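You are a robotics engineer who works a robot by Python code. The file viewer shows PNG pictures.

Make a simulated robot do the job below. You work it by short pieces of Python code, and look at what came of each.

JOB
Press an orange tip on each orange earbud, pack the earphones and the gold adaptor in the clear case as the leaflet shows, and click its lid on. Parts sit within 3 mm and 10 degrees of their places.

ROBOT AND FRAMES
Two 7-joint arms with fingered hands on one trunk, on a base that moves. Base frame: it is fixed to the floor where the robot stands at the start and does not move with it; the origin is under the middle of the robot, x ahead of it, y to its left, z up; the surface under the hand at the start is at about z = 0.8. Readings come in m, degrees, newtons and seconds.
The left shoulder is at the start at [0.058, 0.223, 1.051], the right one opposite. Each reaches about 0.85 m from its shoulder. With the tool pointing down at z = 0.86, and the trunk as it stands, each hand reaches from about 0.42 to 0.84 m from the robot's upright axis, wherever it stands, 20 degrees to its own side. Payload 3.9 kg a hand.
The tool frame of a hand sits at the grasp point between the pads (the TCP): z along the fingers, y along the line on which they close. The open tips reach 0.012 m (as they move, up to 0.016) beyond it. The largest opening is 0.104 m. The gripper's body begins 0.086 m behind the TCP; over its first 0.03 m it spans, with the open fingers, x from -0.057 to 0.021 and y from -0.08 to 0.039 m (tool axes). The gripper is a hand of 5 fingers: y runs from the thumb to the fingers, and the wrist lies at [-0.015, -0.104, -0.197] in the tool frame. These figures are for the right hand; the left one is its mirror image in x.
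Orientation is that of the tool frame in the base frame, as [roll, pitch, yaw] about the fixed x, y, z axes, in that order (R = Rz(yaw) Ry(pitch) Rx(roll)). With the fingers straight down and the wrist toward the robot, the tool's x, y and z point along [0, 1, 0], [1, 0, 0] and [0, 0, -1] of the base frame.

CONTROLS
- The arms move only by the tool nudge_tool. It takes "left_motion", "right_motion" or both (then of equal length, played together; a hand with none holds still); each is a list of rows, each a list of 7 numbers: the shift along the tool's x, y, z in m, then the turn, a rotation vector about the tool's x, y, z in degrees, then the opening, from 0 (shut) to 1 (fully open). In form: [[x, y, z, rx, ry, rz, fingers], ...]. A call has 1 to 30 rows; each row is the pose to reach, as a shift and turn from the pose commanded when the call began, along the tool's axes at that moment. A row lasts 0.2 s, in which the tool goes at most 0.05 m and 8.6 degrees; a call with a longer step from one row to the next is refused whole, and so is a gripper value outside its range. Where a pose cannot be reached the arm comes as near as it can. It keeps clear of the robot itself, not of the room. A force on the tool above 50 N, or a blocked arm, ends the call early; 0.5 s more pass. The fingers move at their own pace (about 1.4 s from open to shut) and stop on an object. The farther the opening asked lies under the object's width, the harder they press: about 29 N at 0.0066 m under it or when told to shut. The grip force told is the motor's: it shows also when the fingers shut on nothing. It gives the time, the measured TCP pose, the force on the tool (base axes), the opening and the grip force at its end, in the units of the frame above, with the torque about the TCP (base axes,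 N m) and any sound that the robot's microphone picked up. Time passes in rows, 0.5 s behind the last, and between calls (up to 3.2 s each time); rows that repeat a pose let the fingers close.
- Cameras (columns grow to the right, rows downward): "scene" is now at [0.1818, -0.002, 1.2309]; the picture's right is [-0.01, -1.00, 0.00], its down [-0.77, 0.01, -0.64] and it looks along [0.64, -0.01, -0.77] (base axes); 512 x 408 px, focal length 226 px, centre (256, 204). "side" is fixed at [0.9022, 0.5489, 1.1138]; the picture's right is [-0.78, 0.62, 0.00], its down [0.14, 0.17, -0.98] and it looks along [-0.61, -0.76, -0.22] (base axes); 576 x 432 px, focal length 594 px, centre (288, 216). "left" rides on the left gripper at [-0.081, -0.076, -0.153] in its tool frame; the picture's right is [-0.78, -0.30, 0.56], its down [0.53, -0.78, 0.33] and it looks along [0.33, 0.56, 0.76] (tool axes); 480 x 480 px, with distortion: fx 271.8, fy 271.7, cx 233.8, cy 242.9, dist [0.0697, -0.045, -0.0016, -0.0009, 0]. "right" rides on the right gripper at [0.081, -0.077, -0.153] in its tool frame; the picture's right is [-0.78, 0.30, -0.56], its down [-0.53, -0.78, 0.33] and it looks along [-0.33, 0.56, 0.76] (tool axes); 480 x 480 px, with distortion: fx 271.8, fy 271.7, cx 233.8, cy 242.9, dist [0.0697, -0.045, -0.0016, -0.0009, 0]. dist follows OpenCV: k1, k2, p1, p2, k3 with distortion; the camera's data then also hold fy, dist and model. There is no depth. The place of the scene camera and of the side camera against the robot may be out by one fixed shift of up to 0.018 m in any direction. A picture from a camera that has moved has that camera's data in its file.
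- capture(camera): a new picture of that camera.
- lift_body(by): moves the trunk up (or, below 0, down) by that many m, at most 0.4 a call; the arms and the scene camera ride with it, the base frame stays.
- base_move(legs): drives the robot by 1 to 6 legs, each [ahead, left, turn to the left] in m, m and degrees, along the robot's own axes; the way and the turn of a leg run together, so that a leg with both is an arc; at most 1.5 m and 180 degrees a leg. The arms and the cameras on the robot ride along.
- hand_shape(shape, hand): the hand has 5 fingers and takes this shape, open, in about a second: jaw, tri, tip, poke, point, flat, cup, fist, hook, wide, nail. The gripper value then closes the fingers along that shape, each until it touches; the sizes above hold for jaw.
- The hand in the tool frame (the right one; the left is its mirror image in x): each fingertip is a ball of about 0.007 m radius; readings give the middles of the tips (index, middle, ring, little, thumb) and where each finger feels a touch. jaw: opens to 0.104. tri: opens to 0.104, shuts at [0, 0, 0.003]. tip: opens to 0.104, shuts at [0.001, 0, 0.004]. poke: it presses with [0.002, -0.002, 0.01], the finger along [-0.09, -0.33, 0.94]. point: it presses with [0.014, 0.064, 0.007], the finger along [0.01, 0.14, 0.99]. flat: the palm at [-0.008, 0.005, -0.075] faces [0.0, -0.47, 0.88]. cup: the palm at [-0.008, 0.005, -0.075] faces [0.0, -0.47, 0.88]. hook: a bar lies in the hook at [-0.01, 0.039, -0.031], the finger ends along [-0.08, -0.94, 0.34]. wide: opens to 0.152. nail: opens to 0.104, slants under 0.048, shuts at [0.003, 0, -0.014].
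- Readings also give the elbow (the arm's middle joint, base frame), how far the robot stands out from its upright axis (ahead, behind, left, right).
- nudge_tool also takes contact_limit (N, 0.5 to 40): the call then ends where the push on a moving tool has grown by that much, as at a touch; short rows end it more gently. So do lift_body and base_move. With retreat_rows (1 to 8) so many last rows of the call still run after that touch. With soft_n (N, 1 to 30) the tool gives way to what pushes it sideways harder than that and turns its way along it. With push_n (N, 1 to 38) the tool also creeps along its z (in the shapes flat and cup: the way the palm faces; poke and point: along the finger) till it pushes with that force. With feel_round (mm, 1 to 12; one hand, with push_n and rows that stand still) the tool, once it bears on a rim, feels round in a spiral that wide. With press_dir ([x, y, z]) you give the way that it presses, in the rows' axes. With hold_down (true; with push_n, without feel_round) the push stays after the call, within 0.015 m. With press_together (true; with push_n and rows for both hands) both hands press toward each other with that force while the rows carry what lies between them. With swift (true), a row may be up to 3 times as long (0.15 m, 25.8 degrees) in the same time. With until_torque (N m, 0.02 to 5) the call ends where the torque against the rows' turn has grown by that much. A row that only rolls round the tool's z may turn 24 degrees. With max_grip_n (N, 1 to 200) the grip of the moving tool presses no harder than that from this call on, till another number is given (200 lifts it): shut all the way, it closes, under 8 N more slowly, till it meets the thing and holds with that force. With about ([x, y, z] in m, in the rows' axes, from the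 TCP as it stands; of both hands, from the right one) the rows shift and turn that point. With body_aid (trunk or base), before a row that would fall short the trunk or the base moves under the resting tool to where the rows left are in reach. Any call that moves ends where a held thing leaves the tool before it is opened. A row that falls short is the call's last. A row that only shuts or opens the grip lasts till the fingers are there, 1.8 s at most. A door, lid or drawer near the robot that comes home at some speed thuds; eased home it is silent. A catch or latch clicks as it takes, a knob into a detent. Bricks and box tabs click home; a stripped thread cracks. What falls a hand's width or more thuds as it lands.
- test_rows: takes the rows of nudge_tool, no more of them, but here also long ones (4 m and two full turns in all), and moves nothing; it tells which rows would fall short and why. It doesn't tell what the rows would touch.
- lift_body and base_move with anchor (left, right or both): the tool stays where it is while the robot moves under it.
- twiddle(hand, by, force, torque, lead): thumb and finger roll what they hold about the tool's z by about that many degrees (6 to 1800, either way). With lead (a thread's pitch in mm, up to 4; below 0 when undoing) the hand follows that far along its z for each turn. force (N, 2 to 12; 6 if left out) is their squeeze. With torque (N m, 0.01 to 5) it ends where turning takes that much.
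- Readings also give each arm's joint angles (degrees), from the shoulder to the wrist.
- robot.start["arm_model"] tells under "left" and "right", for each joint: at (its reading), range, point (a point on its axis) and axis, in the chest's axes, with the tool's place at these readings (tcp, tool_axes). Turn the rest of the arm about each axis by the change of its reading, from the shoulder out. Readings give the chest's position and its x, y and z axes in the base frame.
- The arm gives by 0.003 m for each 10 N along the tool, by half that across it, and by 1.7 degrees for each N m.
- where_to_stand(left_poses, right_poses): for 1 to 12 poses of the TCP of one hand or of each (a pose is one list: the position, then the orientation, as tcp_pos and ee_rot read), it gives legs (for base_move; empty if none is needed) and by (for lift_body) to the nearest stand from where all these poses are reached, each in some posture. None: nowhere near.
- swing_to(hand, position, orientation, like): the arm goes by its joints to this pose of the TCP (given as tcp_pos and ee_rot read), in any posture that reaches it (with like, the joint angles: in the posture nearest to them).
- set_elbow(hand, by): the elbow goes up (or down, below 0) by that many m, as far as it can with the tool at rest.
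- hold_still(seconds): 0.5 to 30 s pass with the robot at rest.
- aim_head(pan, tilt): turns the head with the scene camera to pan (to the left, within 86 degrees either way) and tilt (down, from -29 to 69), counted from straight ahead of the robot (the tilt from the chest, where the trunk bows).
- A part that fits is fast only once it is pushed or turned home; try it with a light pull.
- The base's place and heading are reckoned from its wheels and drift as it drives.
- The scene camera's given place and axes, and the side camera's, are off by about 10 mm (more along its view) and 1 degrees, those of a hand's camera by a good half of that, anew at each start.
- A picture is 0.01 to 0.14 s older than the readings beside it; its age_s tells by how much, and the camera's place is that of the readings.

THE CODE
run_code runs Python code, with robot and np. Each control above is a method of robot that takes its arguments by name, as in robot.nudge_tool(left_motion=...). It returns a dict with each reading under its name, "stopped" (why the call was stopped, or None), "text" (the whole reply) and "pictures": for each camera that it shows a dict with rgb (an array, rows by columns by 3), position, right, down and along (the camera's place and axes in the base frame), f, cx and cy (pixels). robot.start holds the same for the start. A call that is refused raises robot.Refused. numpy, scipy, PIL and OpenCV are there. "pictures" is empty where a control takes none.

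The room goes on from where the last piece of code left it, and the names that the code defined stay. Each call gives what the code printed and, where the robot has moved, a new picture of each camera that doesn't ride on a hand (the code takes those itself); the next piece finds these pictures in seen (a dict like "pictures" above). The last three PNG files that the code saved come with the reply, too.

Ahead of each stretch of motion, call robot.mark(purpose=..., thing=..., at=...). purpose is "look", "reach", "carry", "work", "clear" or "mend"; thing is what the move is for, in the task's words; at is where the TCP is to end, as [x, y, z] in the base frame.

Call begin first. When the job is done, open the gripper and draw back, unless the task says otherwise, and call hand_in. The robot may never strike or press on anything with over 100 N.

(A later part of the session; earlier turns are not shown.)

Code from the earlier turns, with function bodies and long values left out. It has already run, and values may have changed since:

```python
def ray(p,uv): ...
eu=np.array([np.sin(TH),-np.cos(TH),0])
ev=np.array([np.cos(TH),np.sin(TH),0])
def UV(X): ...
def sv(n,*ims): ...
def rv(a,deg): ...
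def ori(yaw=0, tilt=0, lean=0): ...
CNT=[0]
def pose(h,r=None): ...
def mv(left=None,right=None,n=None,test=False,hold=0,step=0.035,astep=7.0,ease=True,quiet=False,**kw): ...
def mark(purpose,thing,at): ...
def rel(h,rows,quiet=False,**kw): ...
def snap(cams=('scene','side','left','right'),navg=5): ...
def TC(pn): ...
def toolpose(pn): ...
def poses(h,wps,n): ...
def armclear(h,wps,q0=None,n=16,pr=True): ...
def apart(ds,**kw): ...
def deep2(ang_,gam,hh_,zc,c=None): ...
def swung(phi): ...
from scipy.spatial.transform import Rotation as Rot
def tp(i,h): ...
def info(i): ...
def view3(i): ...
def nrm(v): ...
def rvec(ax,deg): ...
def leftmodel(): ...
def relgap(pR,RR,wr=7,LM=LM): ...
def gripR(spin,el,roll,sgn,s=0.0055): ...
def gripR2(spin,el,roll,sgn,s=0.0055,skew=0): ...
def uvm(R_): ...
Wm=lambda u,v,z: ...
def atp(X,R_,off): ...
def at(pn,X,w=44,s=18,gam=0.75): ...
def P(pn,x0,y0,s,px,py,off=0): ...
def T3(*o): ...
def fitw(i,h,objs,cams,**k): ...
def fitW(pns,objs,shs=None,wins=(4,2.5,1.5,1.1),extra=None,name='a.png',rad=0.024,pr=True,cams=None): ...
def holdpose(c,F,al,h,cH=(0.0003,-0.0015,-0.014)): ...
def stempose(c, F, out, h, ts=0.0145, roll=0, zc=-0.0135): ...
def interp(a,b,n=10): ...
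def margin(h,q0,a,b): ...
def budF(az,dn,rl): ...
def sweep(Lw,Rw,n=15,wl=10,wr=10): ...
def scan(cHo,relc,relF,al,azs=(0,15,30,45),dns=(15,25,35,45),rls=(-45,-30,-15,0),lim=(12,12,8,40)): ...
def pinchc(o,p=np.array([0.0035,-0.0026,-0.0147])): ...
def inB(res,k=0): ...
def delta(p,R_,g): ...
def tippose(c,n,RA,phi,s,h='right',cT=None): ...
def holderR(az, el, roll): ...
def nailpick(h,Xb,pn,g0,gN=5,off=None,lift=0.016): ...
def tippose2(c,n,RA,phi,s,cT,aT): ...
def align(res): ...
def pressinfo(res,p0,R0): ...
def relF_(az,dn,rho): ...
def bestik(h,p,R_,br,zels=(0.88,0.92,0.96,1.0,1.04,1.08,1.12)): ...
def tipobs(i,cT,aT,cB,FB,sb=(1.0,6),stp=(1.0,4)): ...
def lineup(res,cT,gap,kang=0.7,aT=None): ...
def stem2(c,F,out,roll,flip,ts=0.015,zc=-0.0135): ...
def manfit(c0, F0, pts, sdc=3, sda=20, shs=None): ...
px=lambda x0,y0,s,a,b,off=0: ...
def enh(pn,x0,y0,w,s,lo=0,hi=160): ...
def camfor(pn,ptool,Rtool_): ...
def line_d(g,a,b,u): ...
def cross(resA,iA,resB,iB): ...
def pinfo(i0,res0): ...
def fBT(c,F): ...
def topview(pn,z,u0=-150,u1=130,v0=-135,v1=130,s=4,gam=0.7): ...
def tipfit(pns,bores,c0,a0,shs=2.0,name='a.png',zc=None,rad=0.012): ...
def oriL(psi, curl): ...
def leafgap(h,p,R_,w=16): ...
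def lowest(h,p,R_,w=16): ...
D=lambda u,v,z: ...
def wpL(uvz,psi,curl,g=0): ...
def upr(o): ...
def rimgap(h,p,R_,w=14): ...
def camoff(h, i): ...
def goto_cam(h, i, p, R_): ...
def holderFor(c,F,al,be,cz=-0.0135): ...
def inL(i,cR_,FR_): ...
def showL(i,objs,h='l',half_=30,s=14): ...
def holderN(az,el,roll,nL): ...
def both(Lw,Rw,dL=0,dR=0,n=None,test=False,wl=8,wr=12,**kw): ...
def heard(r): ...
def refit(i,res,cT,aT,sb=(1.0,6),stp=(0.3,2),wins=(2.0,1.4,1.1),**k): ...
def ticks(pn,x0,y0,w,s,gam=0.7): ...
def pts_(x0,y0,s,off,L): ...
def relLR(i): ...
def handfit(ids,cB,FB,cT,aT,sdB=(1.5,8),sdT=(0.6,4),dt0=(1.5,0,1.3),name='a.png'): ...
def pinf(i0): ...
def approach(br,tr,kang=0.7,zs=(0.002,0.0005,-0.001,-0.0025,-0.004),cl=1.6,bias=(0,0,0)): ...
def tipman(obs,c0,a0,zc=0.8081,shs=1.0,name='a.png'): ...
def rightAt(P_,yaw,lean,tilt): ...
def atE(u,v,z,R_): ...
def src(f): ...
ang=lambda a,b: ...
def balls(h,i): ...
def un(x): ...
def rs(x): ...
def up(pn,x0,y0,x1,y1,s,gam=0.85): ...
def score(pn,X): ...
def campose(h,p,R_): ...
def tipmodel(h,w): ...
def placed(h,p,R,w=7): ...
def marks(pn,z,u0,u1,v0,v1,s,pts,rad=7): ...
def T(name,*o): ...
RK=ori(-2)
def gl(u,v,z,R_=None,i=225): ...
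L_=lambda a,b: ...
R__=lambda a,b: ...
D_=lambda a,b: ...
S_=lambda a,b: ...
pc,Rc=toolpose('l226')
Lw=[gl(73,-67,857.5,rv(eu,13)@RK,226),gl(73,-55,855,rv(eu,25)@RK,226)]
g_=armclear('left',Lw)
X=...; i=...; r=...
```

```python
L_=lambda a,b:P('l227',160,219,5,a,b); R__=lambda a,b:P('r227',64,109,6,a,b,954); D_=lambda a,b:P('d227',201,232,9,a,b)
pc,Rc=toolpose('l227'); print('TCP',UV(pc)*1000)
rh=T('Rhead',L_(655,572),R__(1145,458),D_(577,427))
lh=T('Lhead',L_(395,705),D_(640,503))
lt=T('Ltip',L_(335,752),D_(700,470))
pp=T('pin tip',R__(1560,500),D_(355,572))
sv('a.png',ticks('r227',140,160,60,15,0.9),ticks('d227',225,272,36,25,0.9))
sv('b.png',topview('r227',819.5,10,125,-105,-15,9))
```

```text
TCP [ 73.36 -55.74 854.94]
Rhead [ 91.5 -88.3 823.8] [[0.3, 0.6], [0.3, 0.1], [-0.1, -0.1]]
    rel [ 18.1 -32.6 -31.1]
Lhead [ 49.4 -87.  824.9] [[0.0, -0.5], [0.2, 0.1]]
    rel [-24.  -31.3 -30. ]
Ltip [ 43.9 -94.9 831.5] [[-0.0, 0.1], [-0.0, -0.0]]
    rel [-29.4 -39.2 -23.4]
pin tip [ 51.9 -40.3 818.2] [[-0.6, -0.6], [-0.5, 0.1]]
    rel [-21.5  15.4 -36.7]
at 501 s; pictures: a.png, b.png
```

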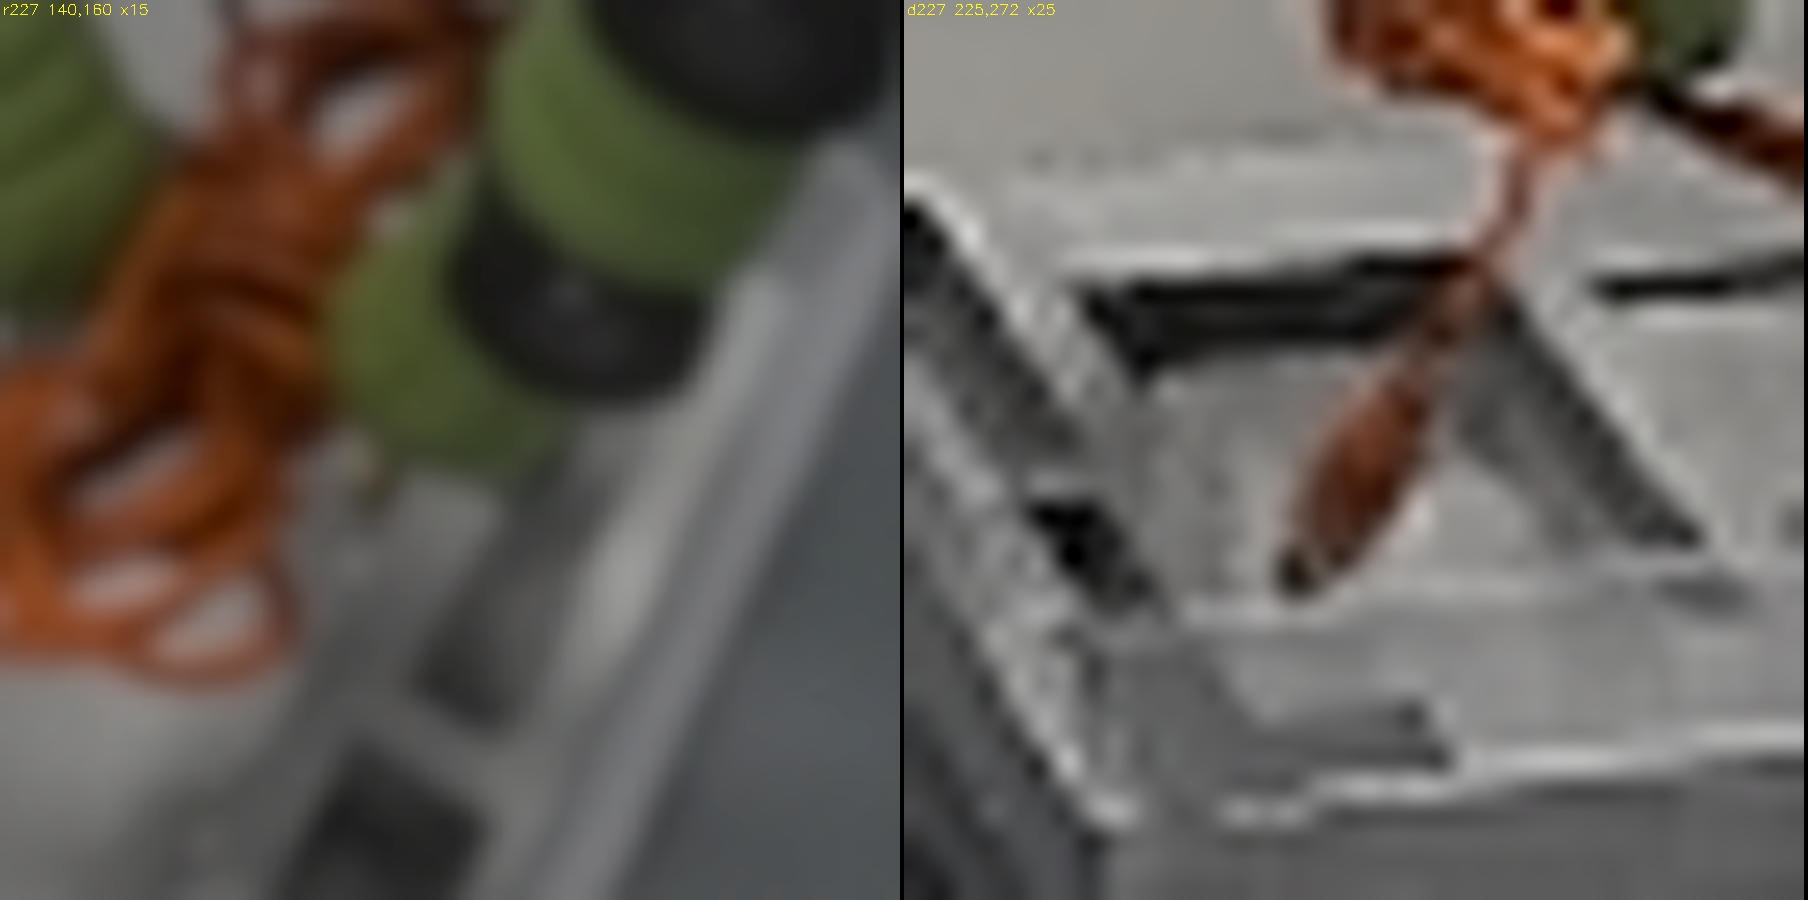

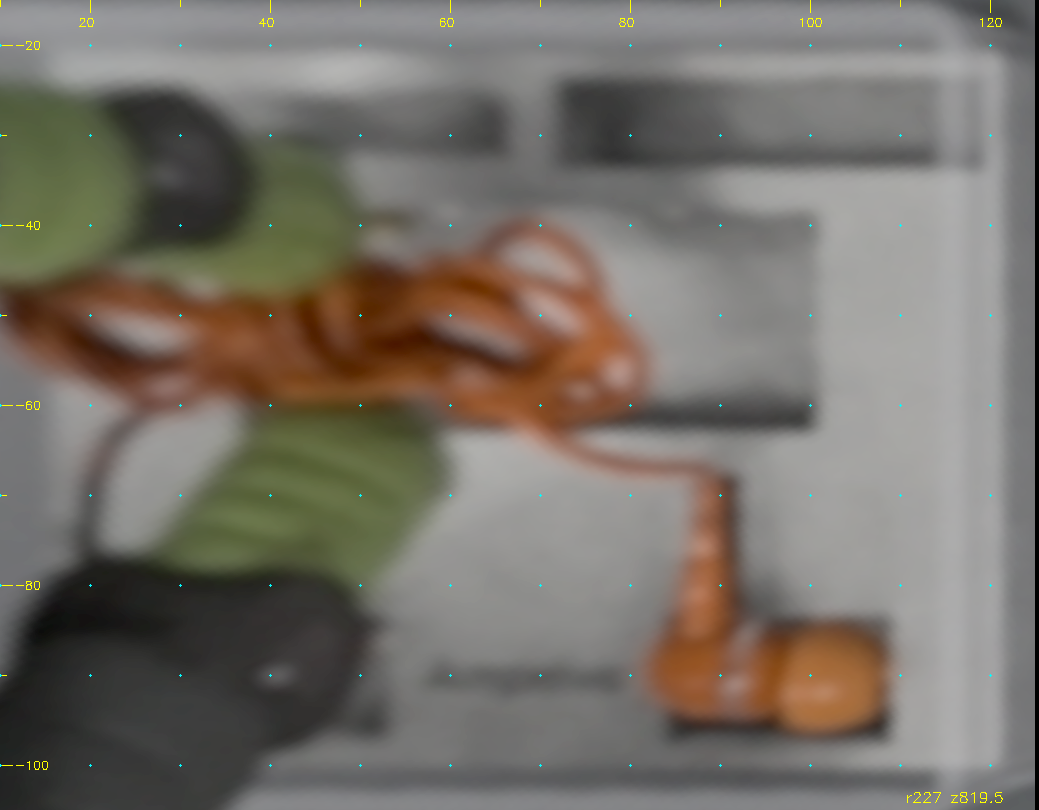

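```python
Ra=rv(eu,27)@rv(ev,6)@ori(-4); Rb=rv(eu,28)@rv(ev,6)@ori(-11)
Lw=[gl(74,-56,858,Ra,227),gl(75,-51,857,Rb,227)]
sweep(Lw,None); g_=armclear('left',Lw)
if g_[1]>10:
    r=mv(left=Lw,n=5); heard(r); print(r.get('left_touch'))
    snap(navg=5); i=CNT[0]
    X=Wm(70,-62,828)
    sv('a.png',at('l%d'%i,X,190,5),at('r%d'%i,X,150,6)); sv('b.png',ticks('d%d'%i,215,255,75,12,0.9),topview('r%d'%i,819.5,10,125,-105,-15,9))
```

```text
hands [66, 66, 65, 65, 65, 64, 64, 63, 62, 61, 60, 59, 58, 57, 56] Lcurl-Rindex
env [np.float64(6.733288888713274), np.float64(7.041139309460487), np.float64(7.394669129639819), np.float64(7.786294428819618), np.float64(8.208342089969678), np.float64(8.653017755826053), np.float64(9.112380800993968), np.float64(9.208044740985134), np.float64(9.056656839376176), np.float64(8.911108007575885), np.float64(8.773889715578242), np.float64(8.64738011873012), np.float64(8.533862399366377), np.float64(8.43554888135234), np.float64(8.354610777531967)]
left forearm-table min 145 (row 15) end 145 | margin min 18 end 24 | elbow z end 1.020 [ 95.   4. -99. 119.  17. -90.  85.]
stopped: None | clock 502.7 | {'left_touch': [[-0.0033, 0.0069, 0.0038], None, None, None, [-0.0006, -0.0062, 0.0026]], "left joints allow a turn about the tool's z of": [70.0, -80.0], 'stops so far': 1}
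left uvz [ 74.8   -50.842 856.   ] rot [153.2, -10.3, 62.1] F [0.5, -0.2, -0.2] T [-0.01, 0.0, 0.0] w 0.0098 gf 3.0 idx [-0.0014, 0.0119, 0.0044] th [-0.0005, -0.012, 0.0029] q [94.7, 4.4, -99.5, 119.3, 16.7, -89.9, 85.6]
[[-0.0033, 0.0069, 0.0038], None, None, None, [-0.0006, -0.0062, 0.0026]]
snap 228
at 503 s; pictures: scene, side, a.png, b.png
```

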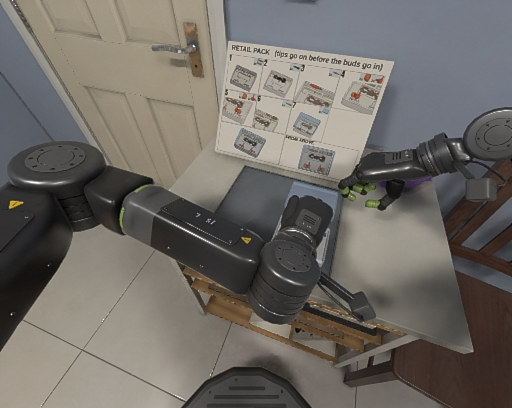

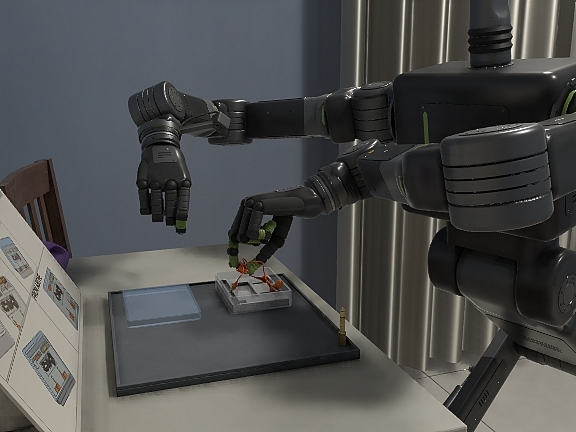

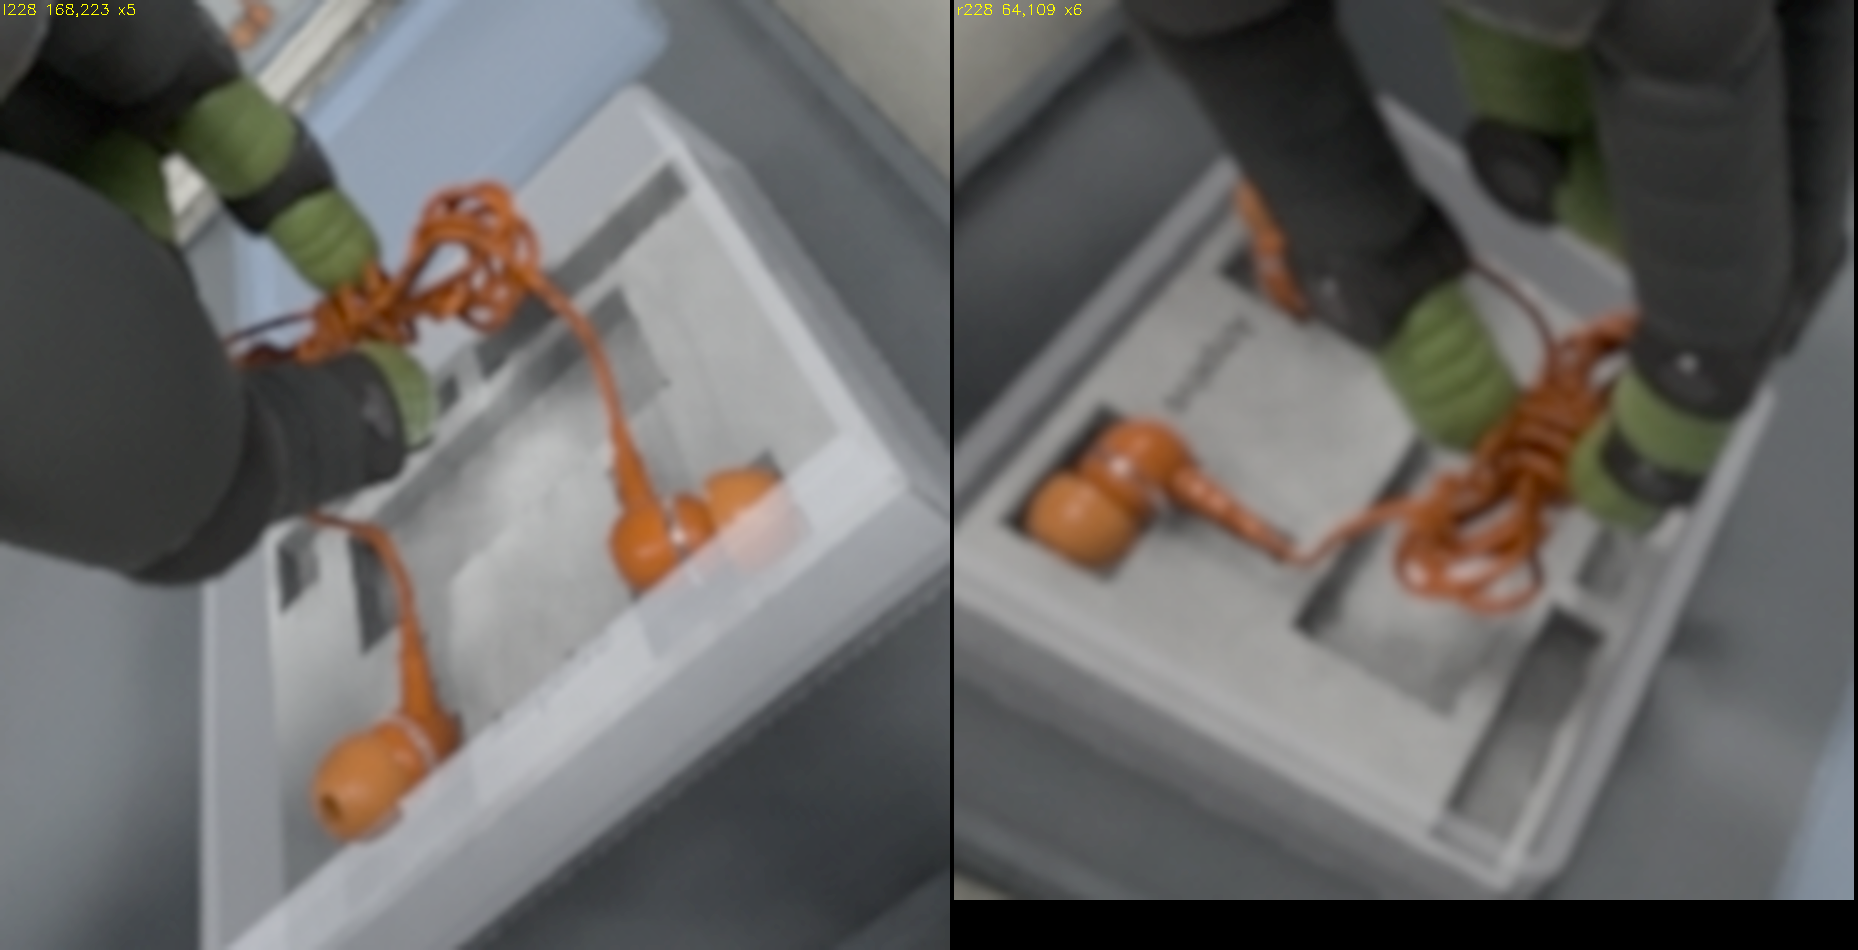

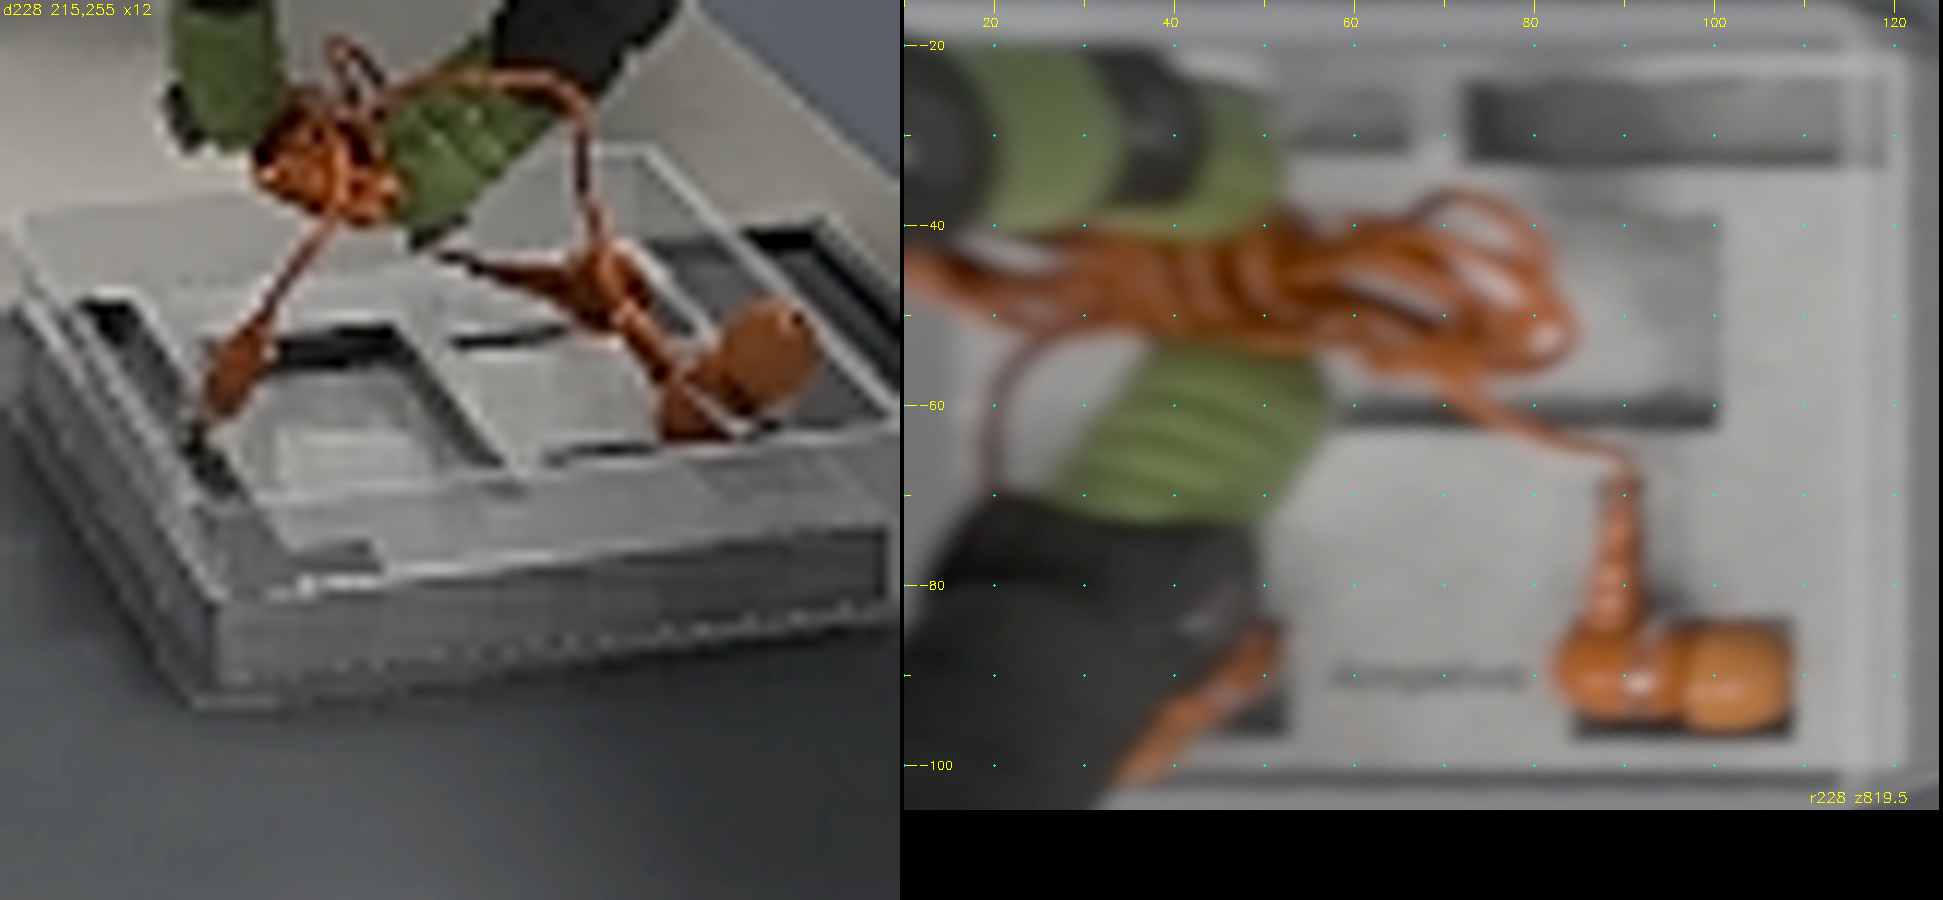

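```python
def onu(o,u):
    g,q=o; v=ray(g,q)[0]; t=((Wm(u,0,0)-g['position'])@eu)/(v@eu); return g['position']+t*v
D_=lambda a,b:P('d228',215,255,12,a,b); L_=lambda a,b:P('l228',168,223,5,a,b)
for u in (46,50,54): print('pin',(UV(onu(D_(188,447),u))*1000).round(1),' body',(UV(onu(D_(240,368),u-17))*1000).round(1))
pc,Rc=toolpose('l228')
lh=T('Lhead',L_(425,730),D_(690,410)); lt=T('Ltip',L_(357,785),D_(768,348))
```

```text
pin [ 46. -26. 827.]  body [ 29.  -28.5 842.1]
pin [ 50.  -26.8 825.5]  body [ 33.  -29.4 840.6]
pin [ 54.  -27.7 823.9]  body [ 37.  -30.3 839.2]
Lhead [ 48.1 -86.9 823.6] [[-0.0, -0.1], [0.0, 0.0]]
    rel [-26.6 -34.5 -34.3]
Ltip [ 42.8 -95.1 832.1] [[-0.0, -0.3], [0.1, 0.1]]
    rel [-32.  -42.6 -25.7]
at 503 s; pictures: none, as the robot has not moved
```

```python
def casegap(h,p,R_,w=10):
    out={}
    for k,M in placed(h,p,R_,w).items():
        U=UV(M[:,:3])*1000; r_=M[:,3]*1000; u,v,z=U.T
        du=np.maximum(15.7-u,u-122); dv=np.maximum(-100.7-v,v+20.5)   # <0 inside
        sd=np.where((du<0)&(dv<0),np.maximum(du,dv),np.hypot(np.maximum(du,0),np.maximum(dv,0)))
        dh=np.maximum(np.abs(sd-1)-1,0)
        wall=np.hypot(dh,np.maximum(z-833.5,0))-r_
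        ins=np.where(sd<0,z-819.5,z-808.1)-r_
        out[k]=(round(float(wall.min()),1),round(float(ins.min()),1))
    return min(v[0] for v in out.values()),min(v[1] for v in out.values()),min(out,key=lambda k:out[k][0])
Rc_=rv(eu,20)@rv(ev,3)@ori(-8)
Lw=[gl(76,-53,849,Rb,228),gl(81,-52,843,Rc_,228)]
print([casegap('left',p,R_) for p,R_ in poses('left',Lw,5)]); g_=armclear('left',Lw)
r=mv(left=Lw,n=6); heard(r); print(r.get('left_touch'))
snap(navg=5); i=CNT[0]
X=Wm(70,-62,828)
sv('a.png',at('l%d'%i,X,190,5),at('r%d'%i,X,150,6)); sv('b.png',ticks('d%d'%i,215,255,75,12,0.9),topview('r%d'%i,819.5,10,125,-105,-15,9))
```

```text
[(17.3, 12.3, 'index'), (15.7, 10.8, 'index'), (14.1, 9.4, 'index'), (12.9, 8.1, 'index'), (12.0, 7.2, 'index')]
left forearm-table min 136 (row 3) end 147 | margin min 25 end 26 | elbow z end 1.011 [ 93.   4. -96. 115.  25. -87.  84.]
stopped: None | clock 504.6 | {'left_touch': [[-0.0028, 0.0062, 0.0034], None, None, None, [-0.0007, -0.0058, 0.0028]], "left joints allow a turn about the tool's z of": [70.0, -90.0], 'stops so far': 1}
left uvz [ 80.471 -48.592 841.4  ] rot [160.4, -5.5, 62.4] F [-0.1, 0.4, -0.1] T [0.0, 0.01, 0.0] w 0.0098 gf 3.2 idx [-0.0014, 0.0119, 0.0044] th [-0.0005, -0.012, 0.0029] q [93.5, 4.6, -96.2, 116.0, 24.7, -86.6, 85.2]
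[[-0.0028, 0.0062, 0.0034], None, None, None, [-0.0007, -0.0058, 0.0028]]
snap 229
at 505 s; pictures: scene, side, a.png, b.png
```

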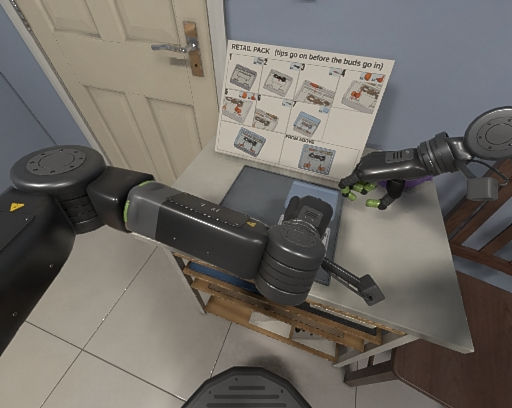

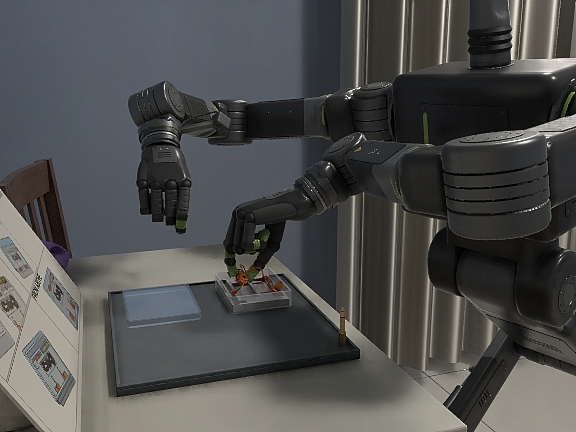

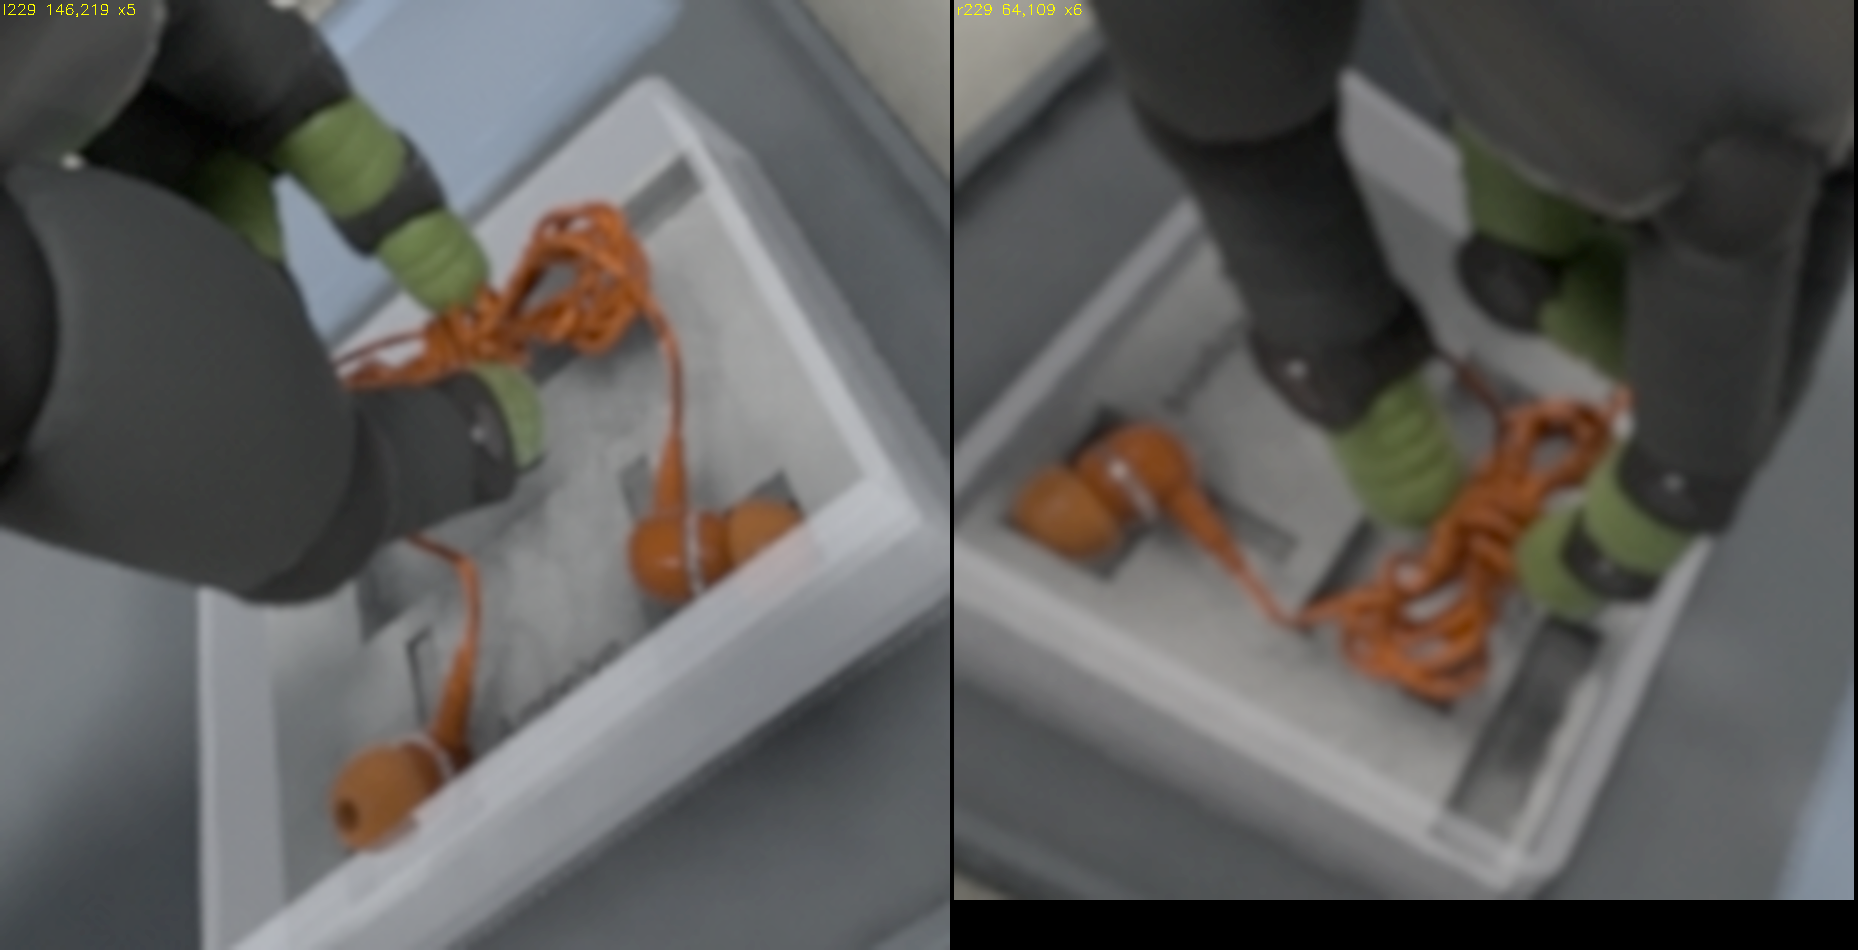

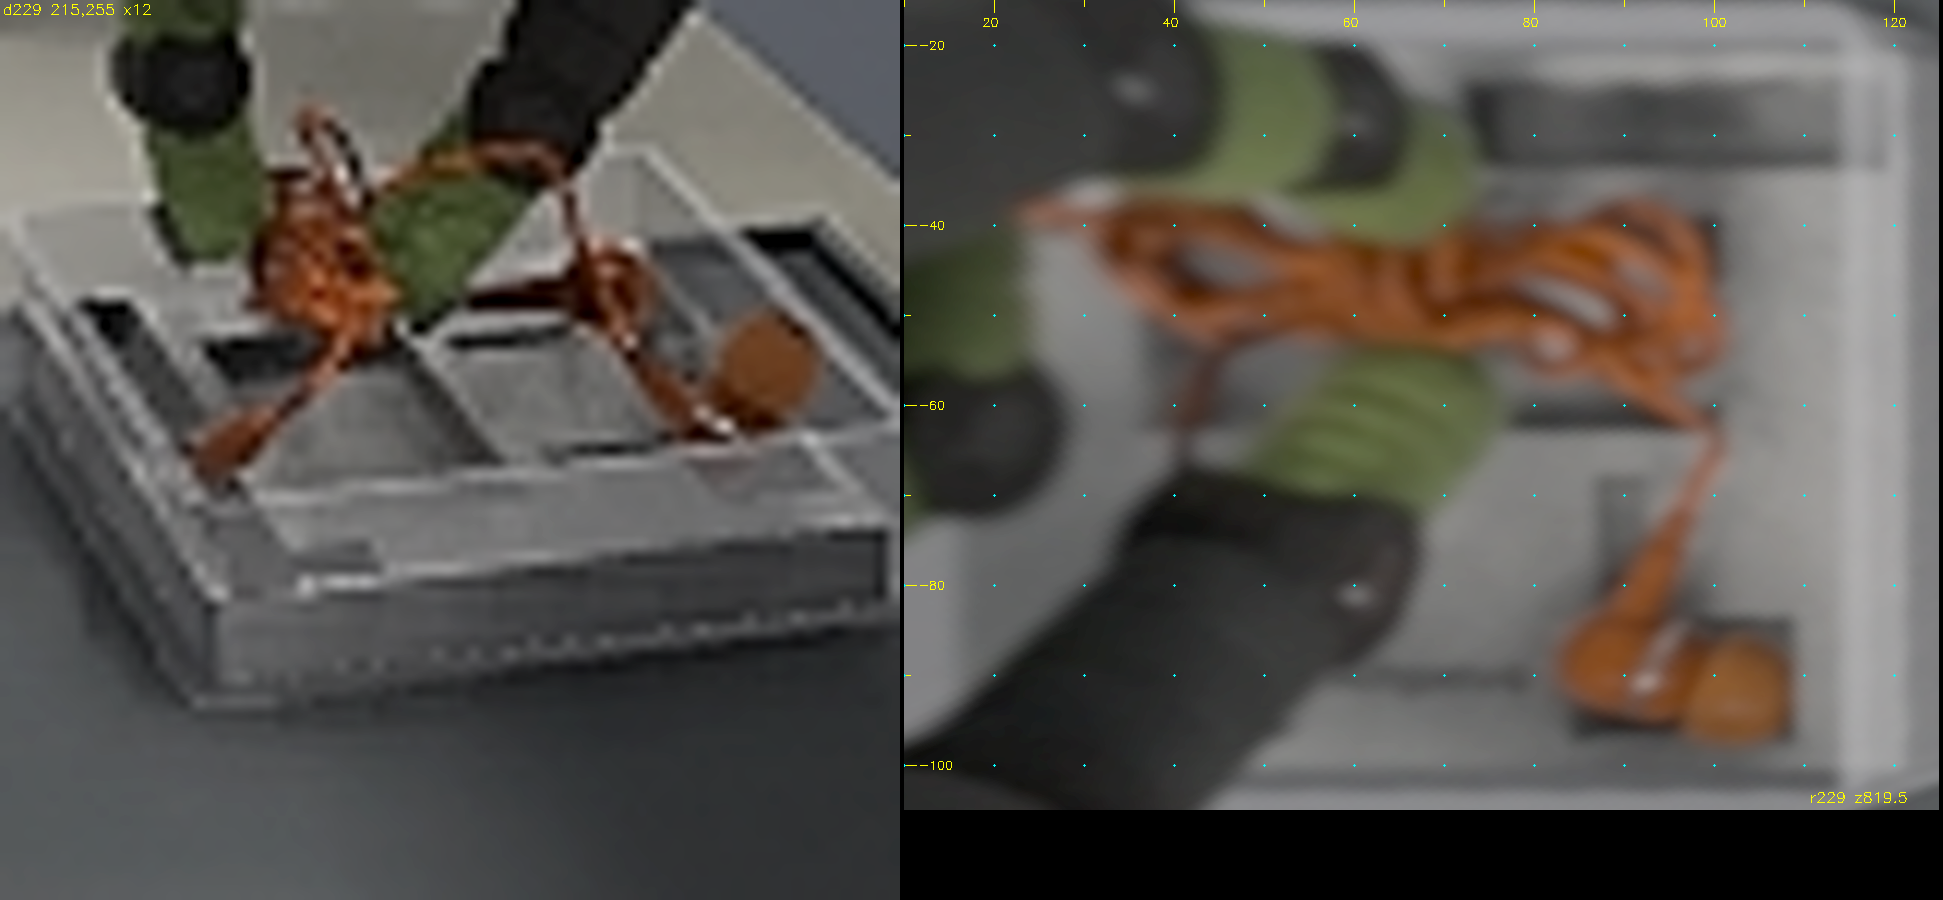

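```python
Lw=[gl(75,-51.5,839,rv(eu,10)@ori(-4),229),gl(69.8,-51,835.5,ori(-2),229)]
print([casegap('left',p,R_) for p,R_ in poses('left',Lw,5)]); g_=armclear('left',Lw)
r=mv(left=Lw,n=6); heard(r); print(r.get('left_touch'))
snap(navg=6); i=CNT[0]; pc,Rc=toolpose('l%d'%i); print(UV(pc)*1000)
X=Wm(70,-62,828)
sv('a.png',at('l%d'%i,X,190,5),ticks('d%d'%i,215,255,75,12,0.9)); sv('b.png',topview('r%d'%i,829.5,10,125,-105,-15,8),topview('l%d'%i,829.5,10,125,-105,-15,8))
```

```text
[(9.8, 6.8, 'index'), (8.9, 6.1, 'index'), (7.2, 5.3, 'index'), (5.2, 4.7, 'index'), (3.5, 3.6, 'index')]
left forearm-table min 147 (row 0) end 159 | margin min 27 end 27 | elbow z end 1.015 [ 93.   4. -88. 104.  48. -85.  77.]
stopped: None | clock 506.5 | {'left_touch': [[-0.003, 0.0072, 0.0038], None, None, None, [0.0003, -0.0062, 0.0025]], "left joints allow a turn about the tool's z of": [170.0, -90.0], 'stops so far': 1}
left uvz [ 69.416 -50.739 835.9  ] rot [-179.7, 0.0, 67.2] F [-0.2, 0.5, -0.1] T [-0.01, 0.0, -0.02] w 0.0098 gf 3.1 idx [-0.0014, 0.0119, 0.0044] th [-0.0005, -0.012, 0.0029] q [92.3, 5.0, -86.6, 105.7, 47.9, -86.0, 77.2]
[[-0.003, 0.0072, 0.0038], None, None, None, [0.0003, -0.0062, 0.0025]]
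snap 230
[ 70.491 -50.252 834.945]
at 507 s; pictures: scene, side, a.png, b.png
```

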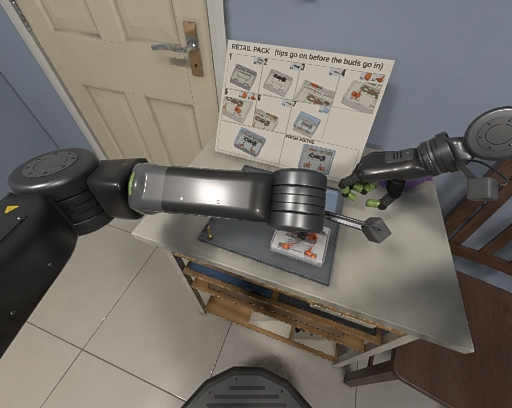

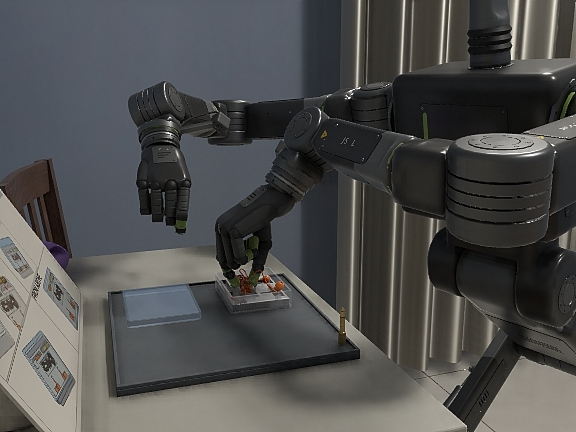

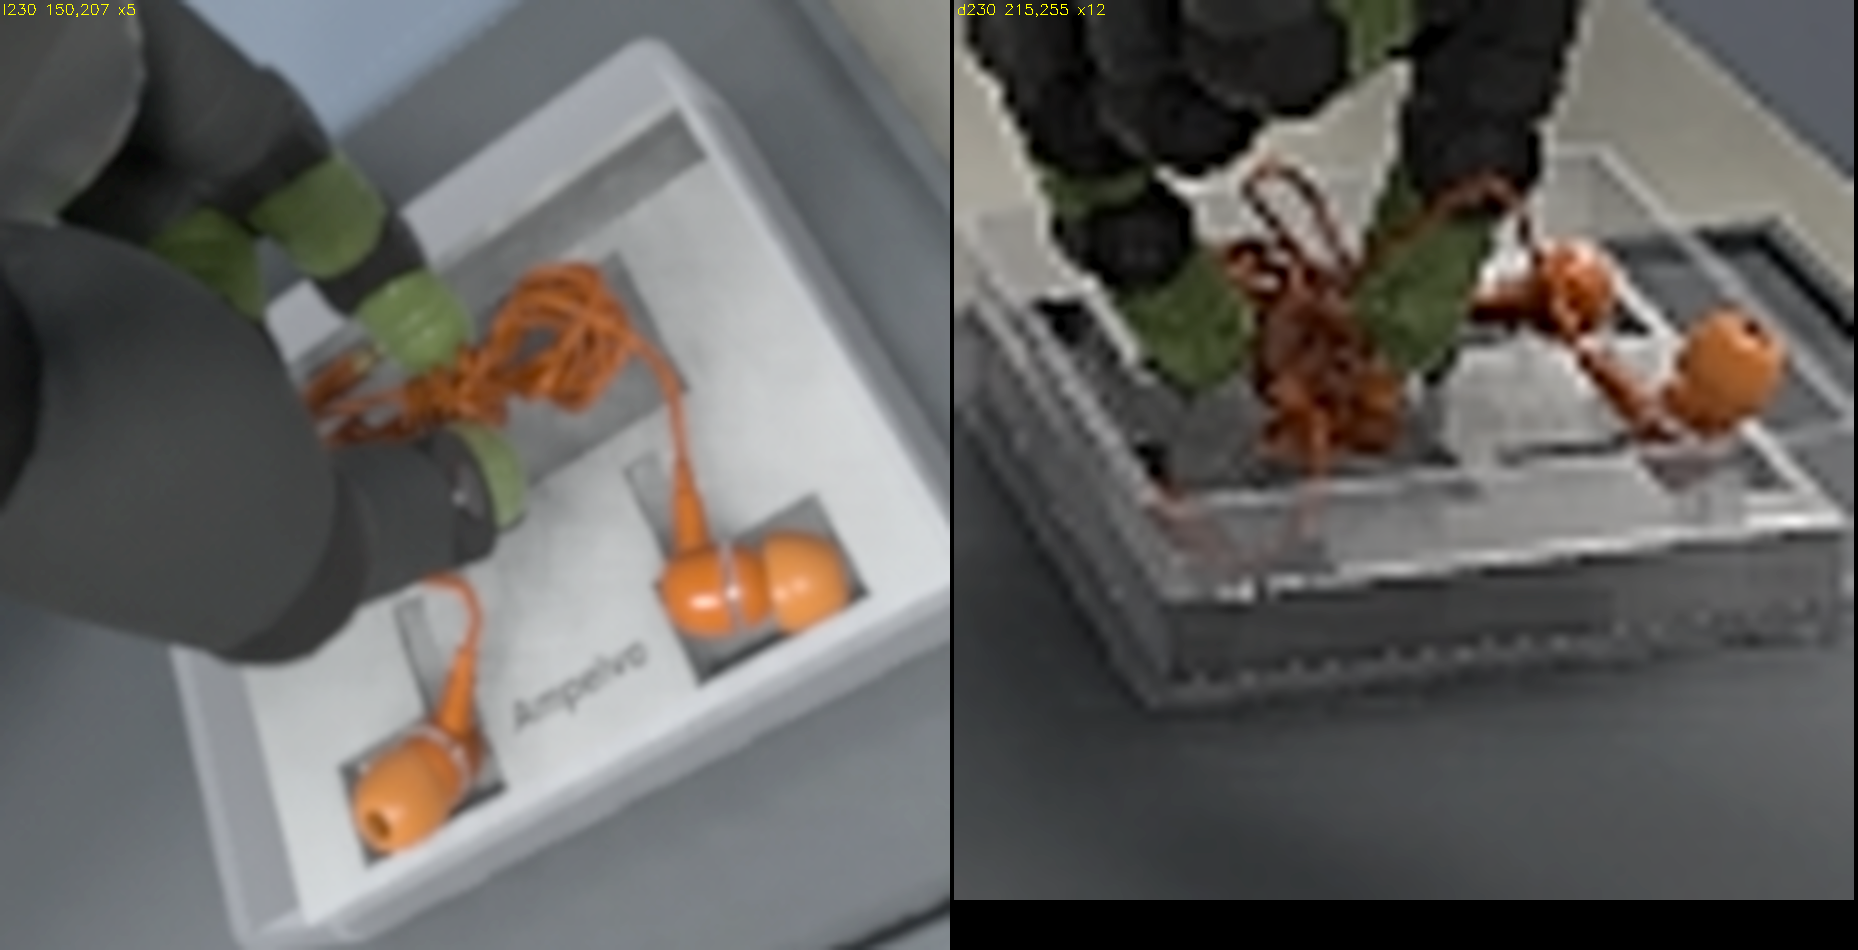

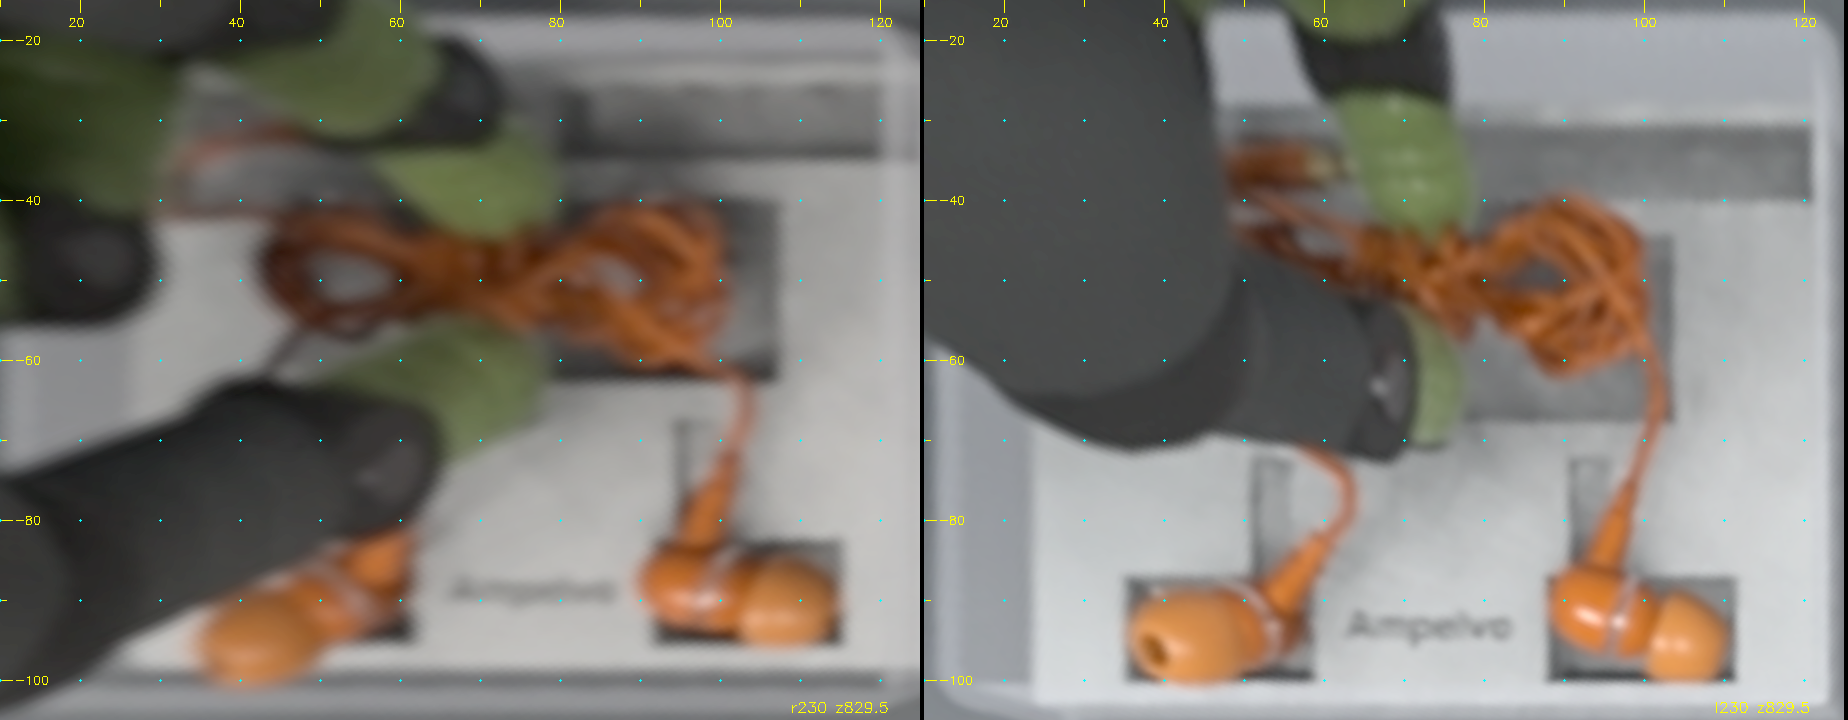

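```python
for ln in (0,4,8):
    for z in (833,832,831):
        print(ln,z,casegap('left',Wm(69.5,-50.6-5.5*np.sin(np.radians(ln)),z),rv(eu,ln)@ori(-2),10),casegap('left',Wm(69.5,-50.6-5.5*np.sin(np.radians(ln)),z),rv(eu,ln)@ori(-2),16))
```

```text
0 833 (4.6, 2.5, 'index') (2.3, 2.5, 'index')
0 832 (4.0, 1.5, 'index') (1.6, 1.5, 'index')
0 831 (3.5, 0.5, 'index') (1.0, 0.5, 'index')
4 833 (6.2, 2.1, 'index') (3.8, 1.9, 'index')
4 832 (5.6, 1.1, 'index') (3.3, 0.9, 'index')
4 831 (5.1, 0.1, 'index') (2.8, -0.1, 'index')
8 833 (7.7, 1.3, 'index') (5.3, 0.9, 'index')
8 832 (7.2, 0.3, 'index') (4.8, -0.1, 'index')
8 831 (6.7, -0.7, 'index') (4.3, -1.1, 'index')
at 507 s; pictures: none, as the robot has not moved
```

```python
p0,R_=pose('left'); Q=R_.T@rv(eu,2.5)@R_; wv=np.degrees(Rot.from_matrix(Q).as_rotvec())
rows=[[*(R_.T@D(-0.8,-0.4,-dz)),*wv,0] for dz in (2,3.5,5,6.5)]
r=rel('left',rows,contact_limit=1.8); heard(r); print(r.get('left_touch'))
mark('clear','earphones',pose('left')[0])
r=rel('left',[[0]*6+[0.16]]*2); heard(r); print(r.get('left_touch'))
snap(navg=6); i=CNT[0]; pc,Rc=toolpose('l%d'%i); print(UV(pc)*1000)
sv('a.png',at('l%d'%i,X,190,5),ticks('d%d'%i,215,255,75,12,0.9)); sv('b.png',topview('r%d'%i,819.5,10,125,-105,-15,8),topview('l%d'%i,819.5,10,125,-105,-15,8))
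```

```text
stopped: stopped in row 3 (left hand): the force on the tool changed by as much as was asked; the commanded pose now lies on the row's line, as far along as the tool got | clock 507.7 | {'left_touch': [[-0.0021, 0.0077, 0.0039], None, None, None, [-0.0011, -0.0063, 0.0051]], "left joints allow a turn about the tool's z of": [180.0, -100.0], 'stops so far': 1, 'stopped in row 3 (left hand)': "the force on the tool changed by as much as was asked; the commanded pose now lies on the row's line, as far along as the tool got"}
left uvz [ 68.736 -50.354 833.5  ] rot [177.7, -0.1, 67.2] F [-0.7, 0.2, 0.3] T [0.03, 0.0, 0.07] w 0.0078 gf 4.3 idx [-0.0011, 0.013, 0.0046] th [-0.0005, -0.012, 0.0029] q [92.4, 5.5, -88.3, 107.5, 44.9, -85.4, 79.4]
[[-0.0021, 0.0077, 0.0039], None, None, None, [-0.0011, -0.0063, 0.0051]]
stopped: None | clock 508.8 | {'left_mean force': [0.16, -0.15, 0.56], 'left_touch': [None, None, None, None, [-0.0038, -0.02, 0.0123]], 'right_mean force': [0.12, 0.0, 0.0], "left joints allow a turn about the tool's z of": [180.0, -100.0], 'stops so far': 1}
left uvz [ 68.772 -50.448 833.4  ] rot [177.6, -0.2, 67.1] F [-0.2, -0.9, 0.6] T [0.0, -0.01, 0.01] w 0.018 gf 0.0 idx [-0.0002, 0.0156, 0.0033] th [-0.0003, -0.0158, 0.0025] q [92.4, 5.5, -88.3, 107.5, 44.8, -85.4, 79.4]
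[None, None, None, None, [-0.0038, -0.02, 0.0123]]
snap 231
[ 69.195 -50.323 832.731]
at 509 s; pictures: scene, side, a.png, b.png
```

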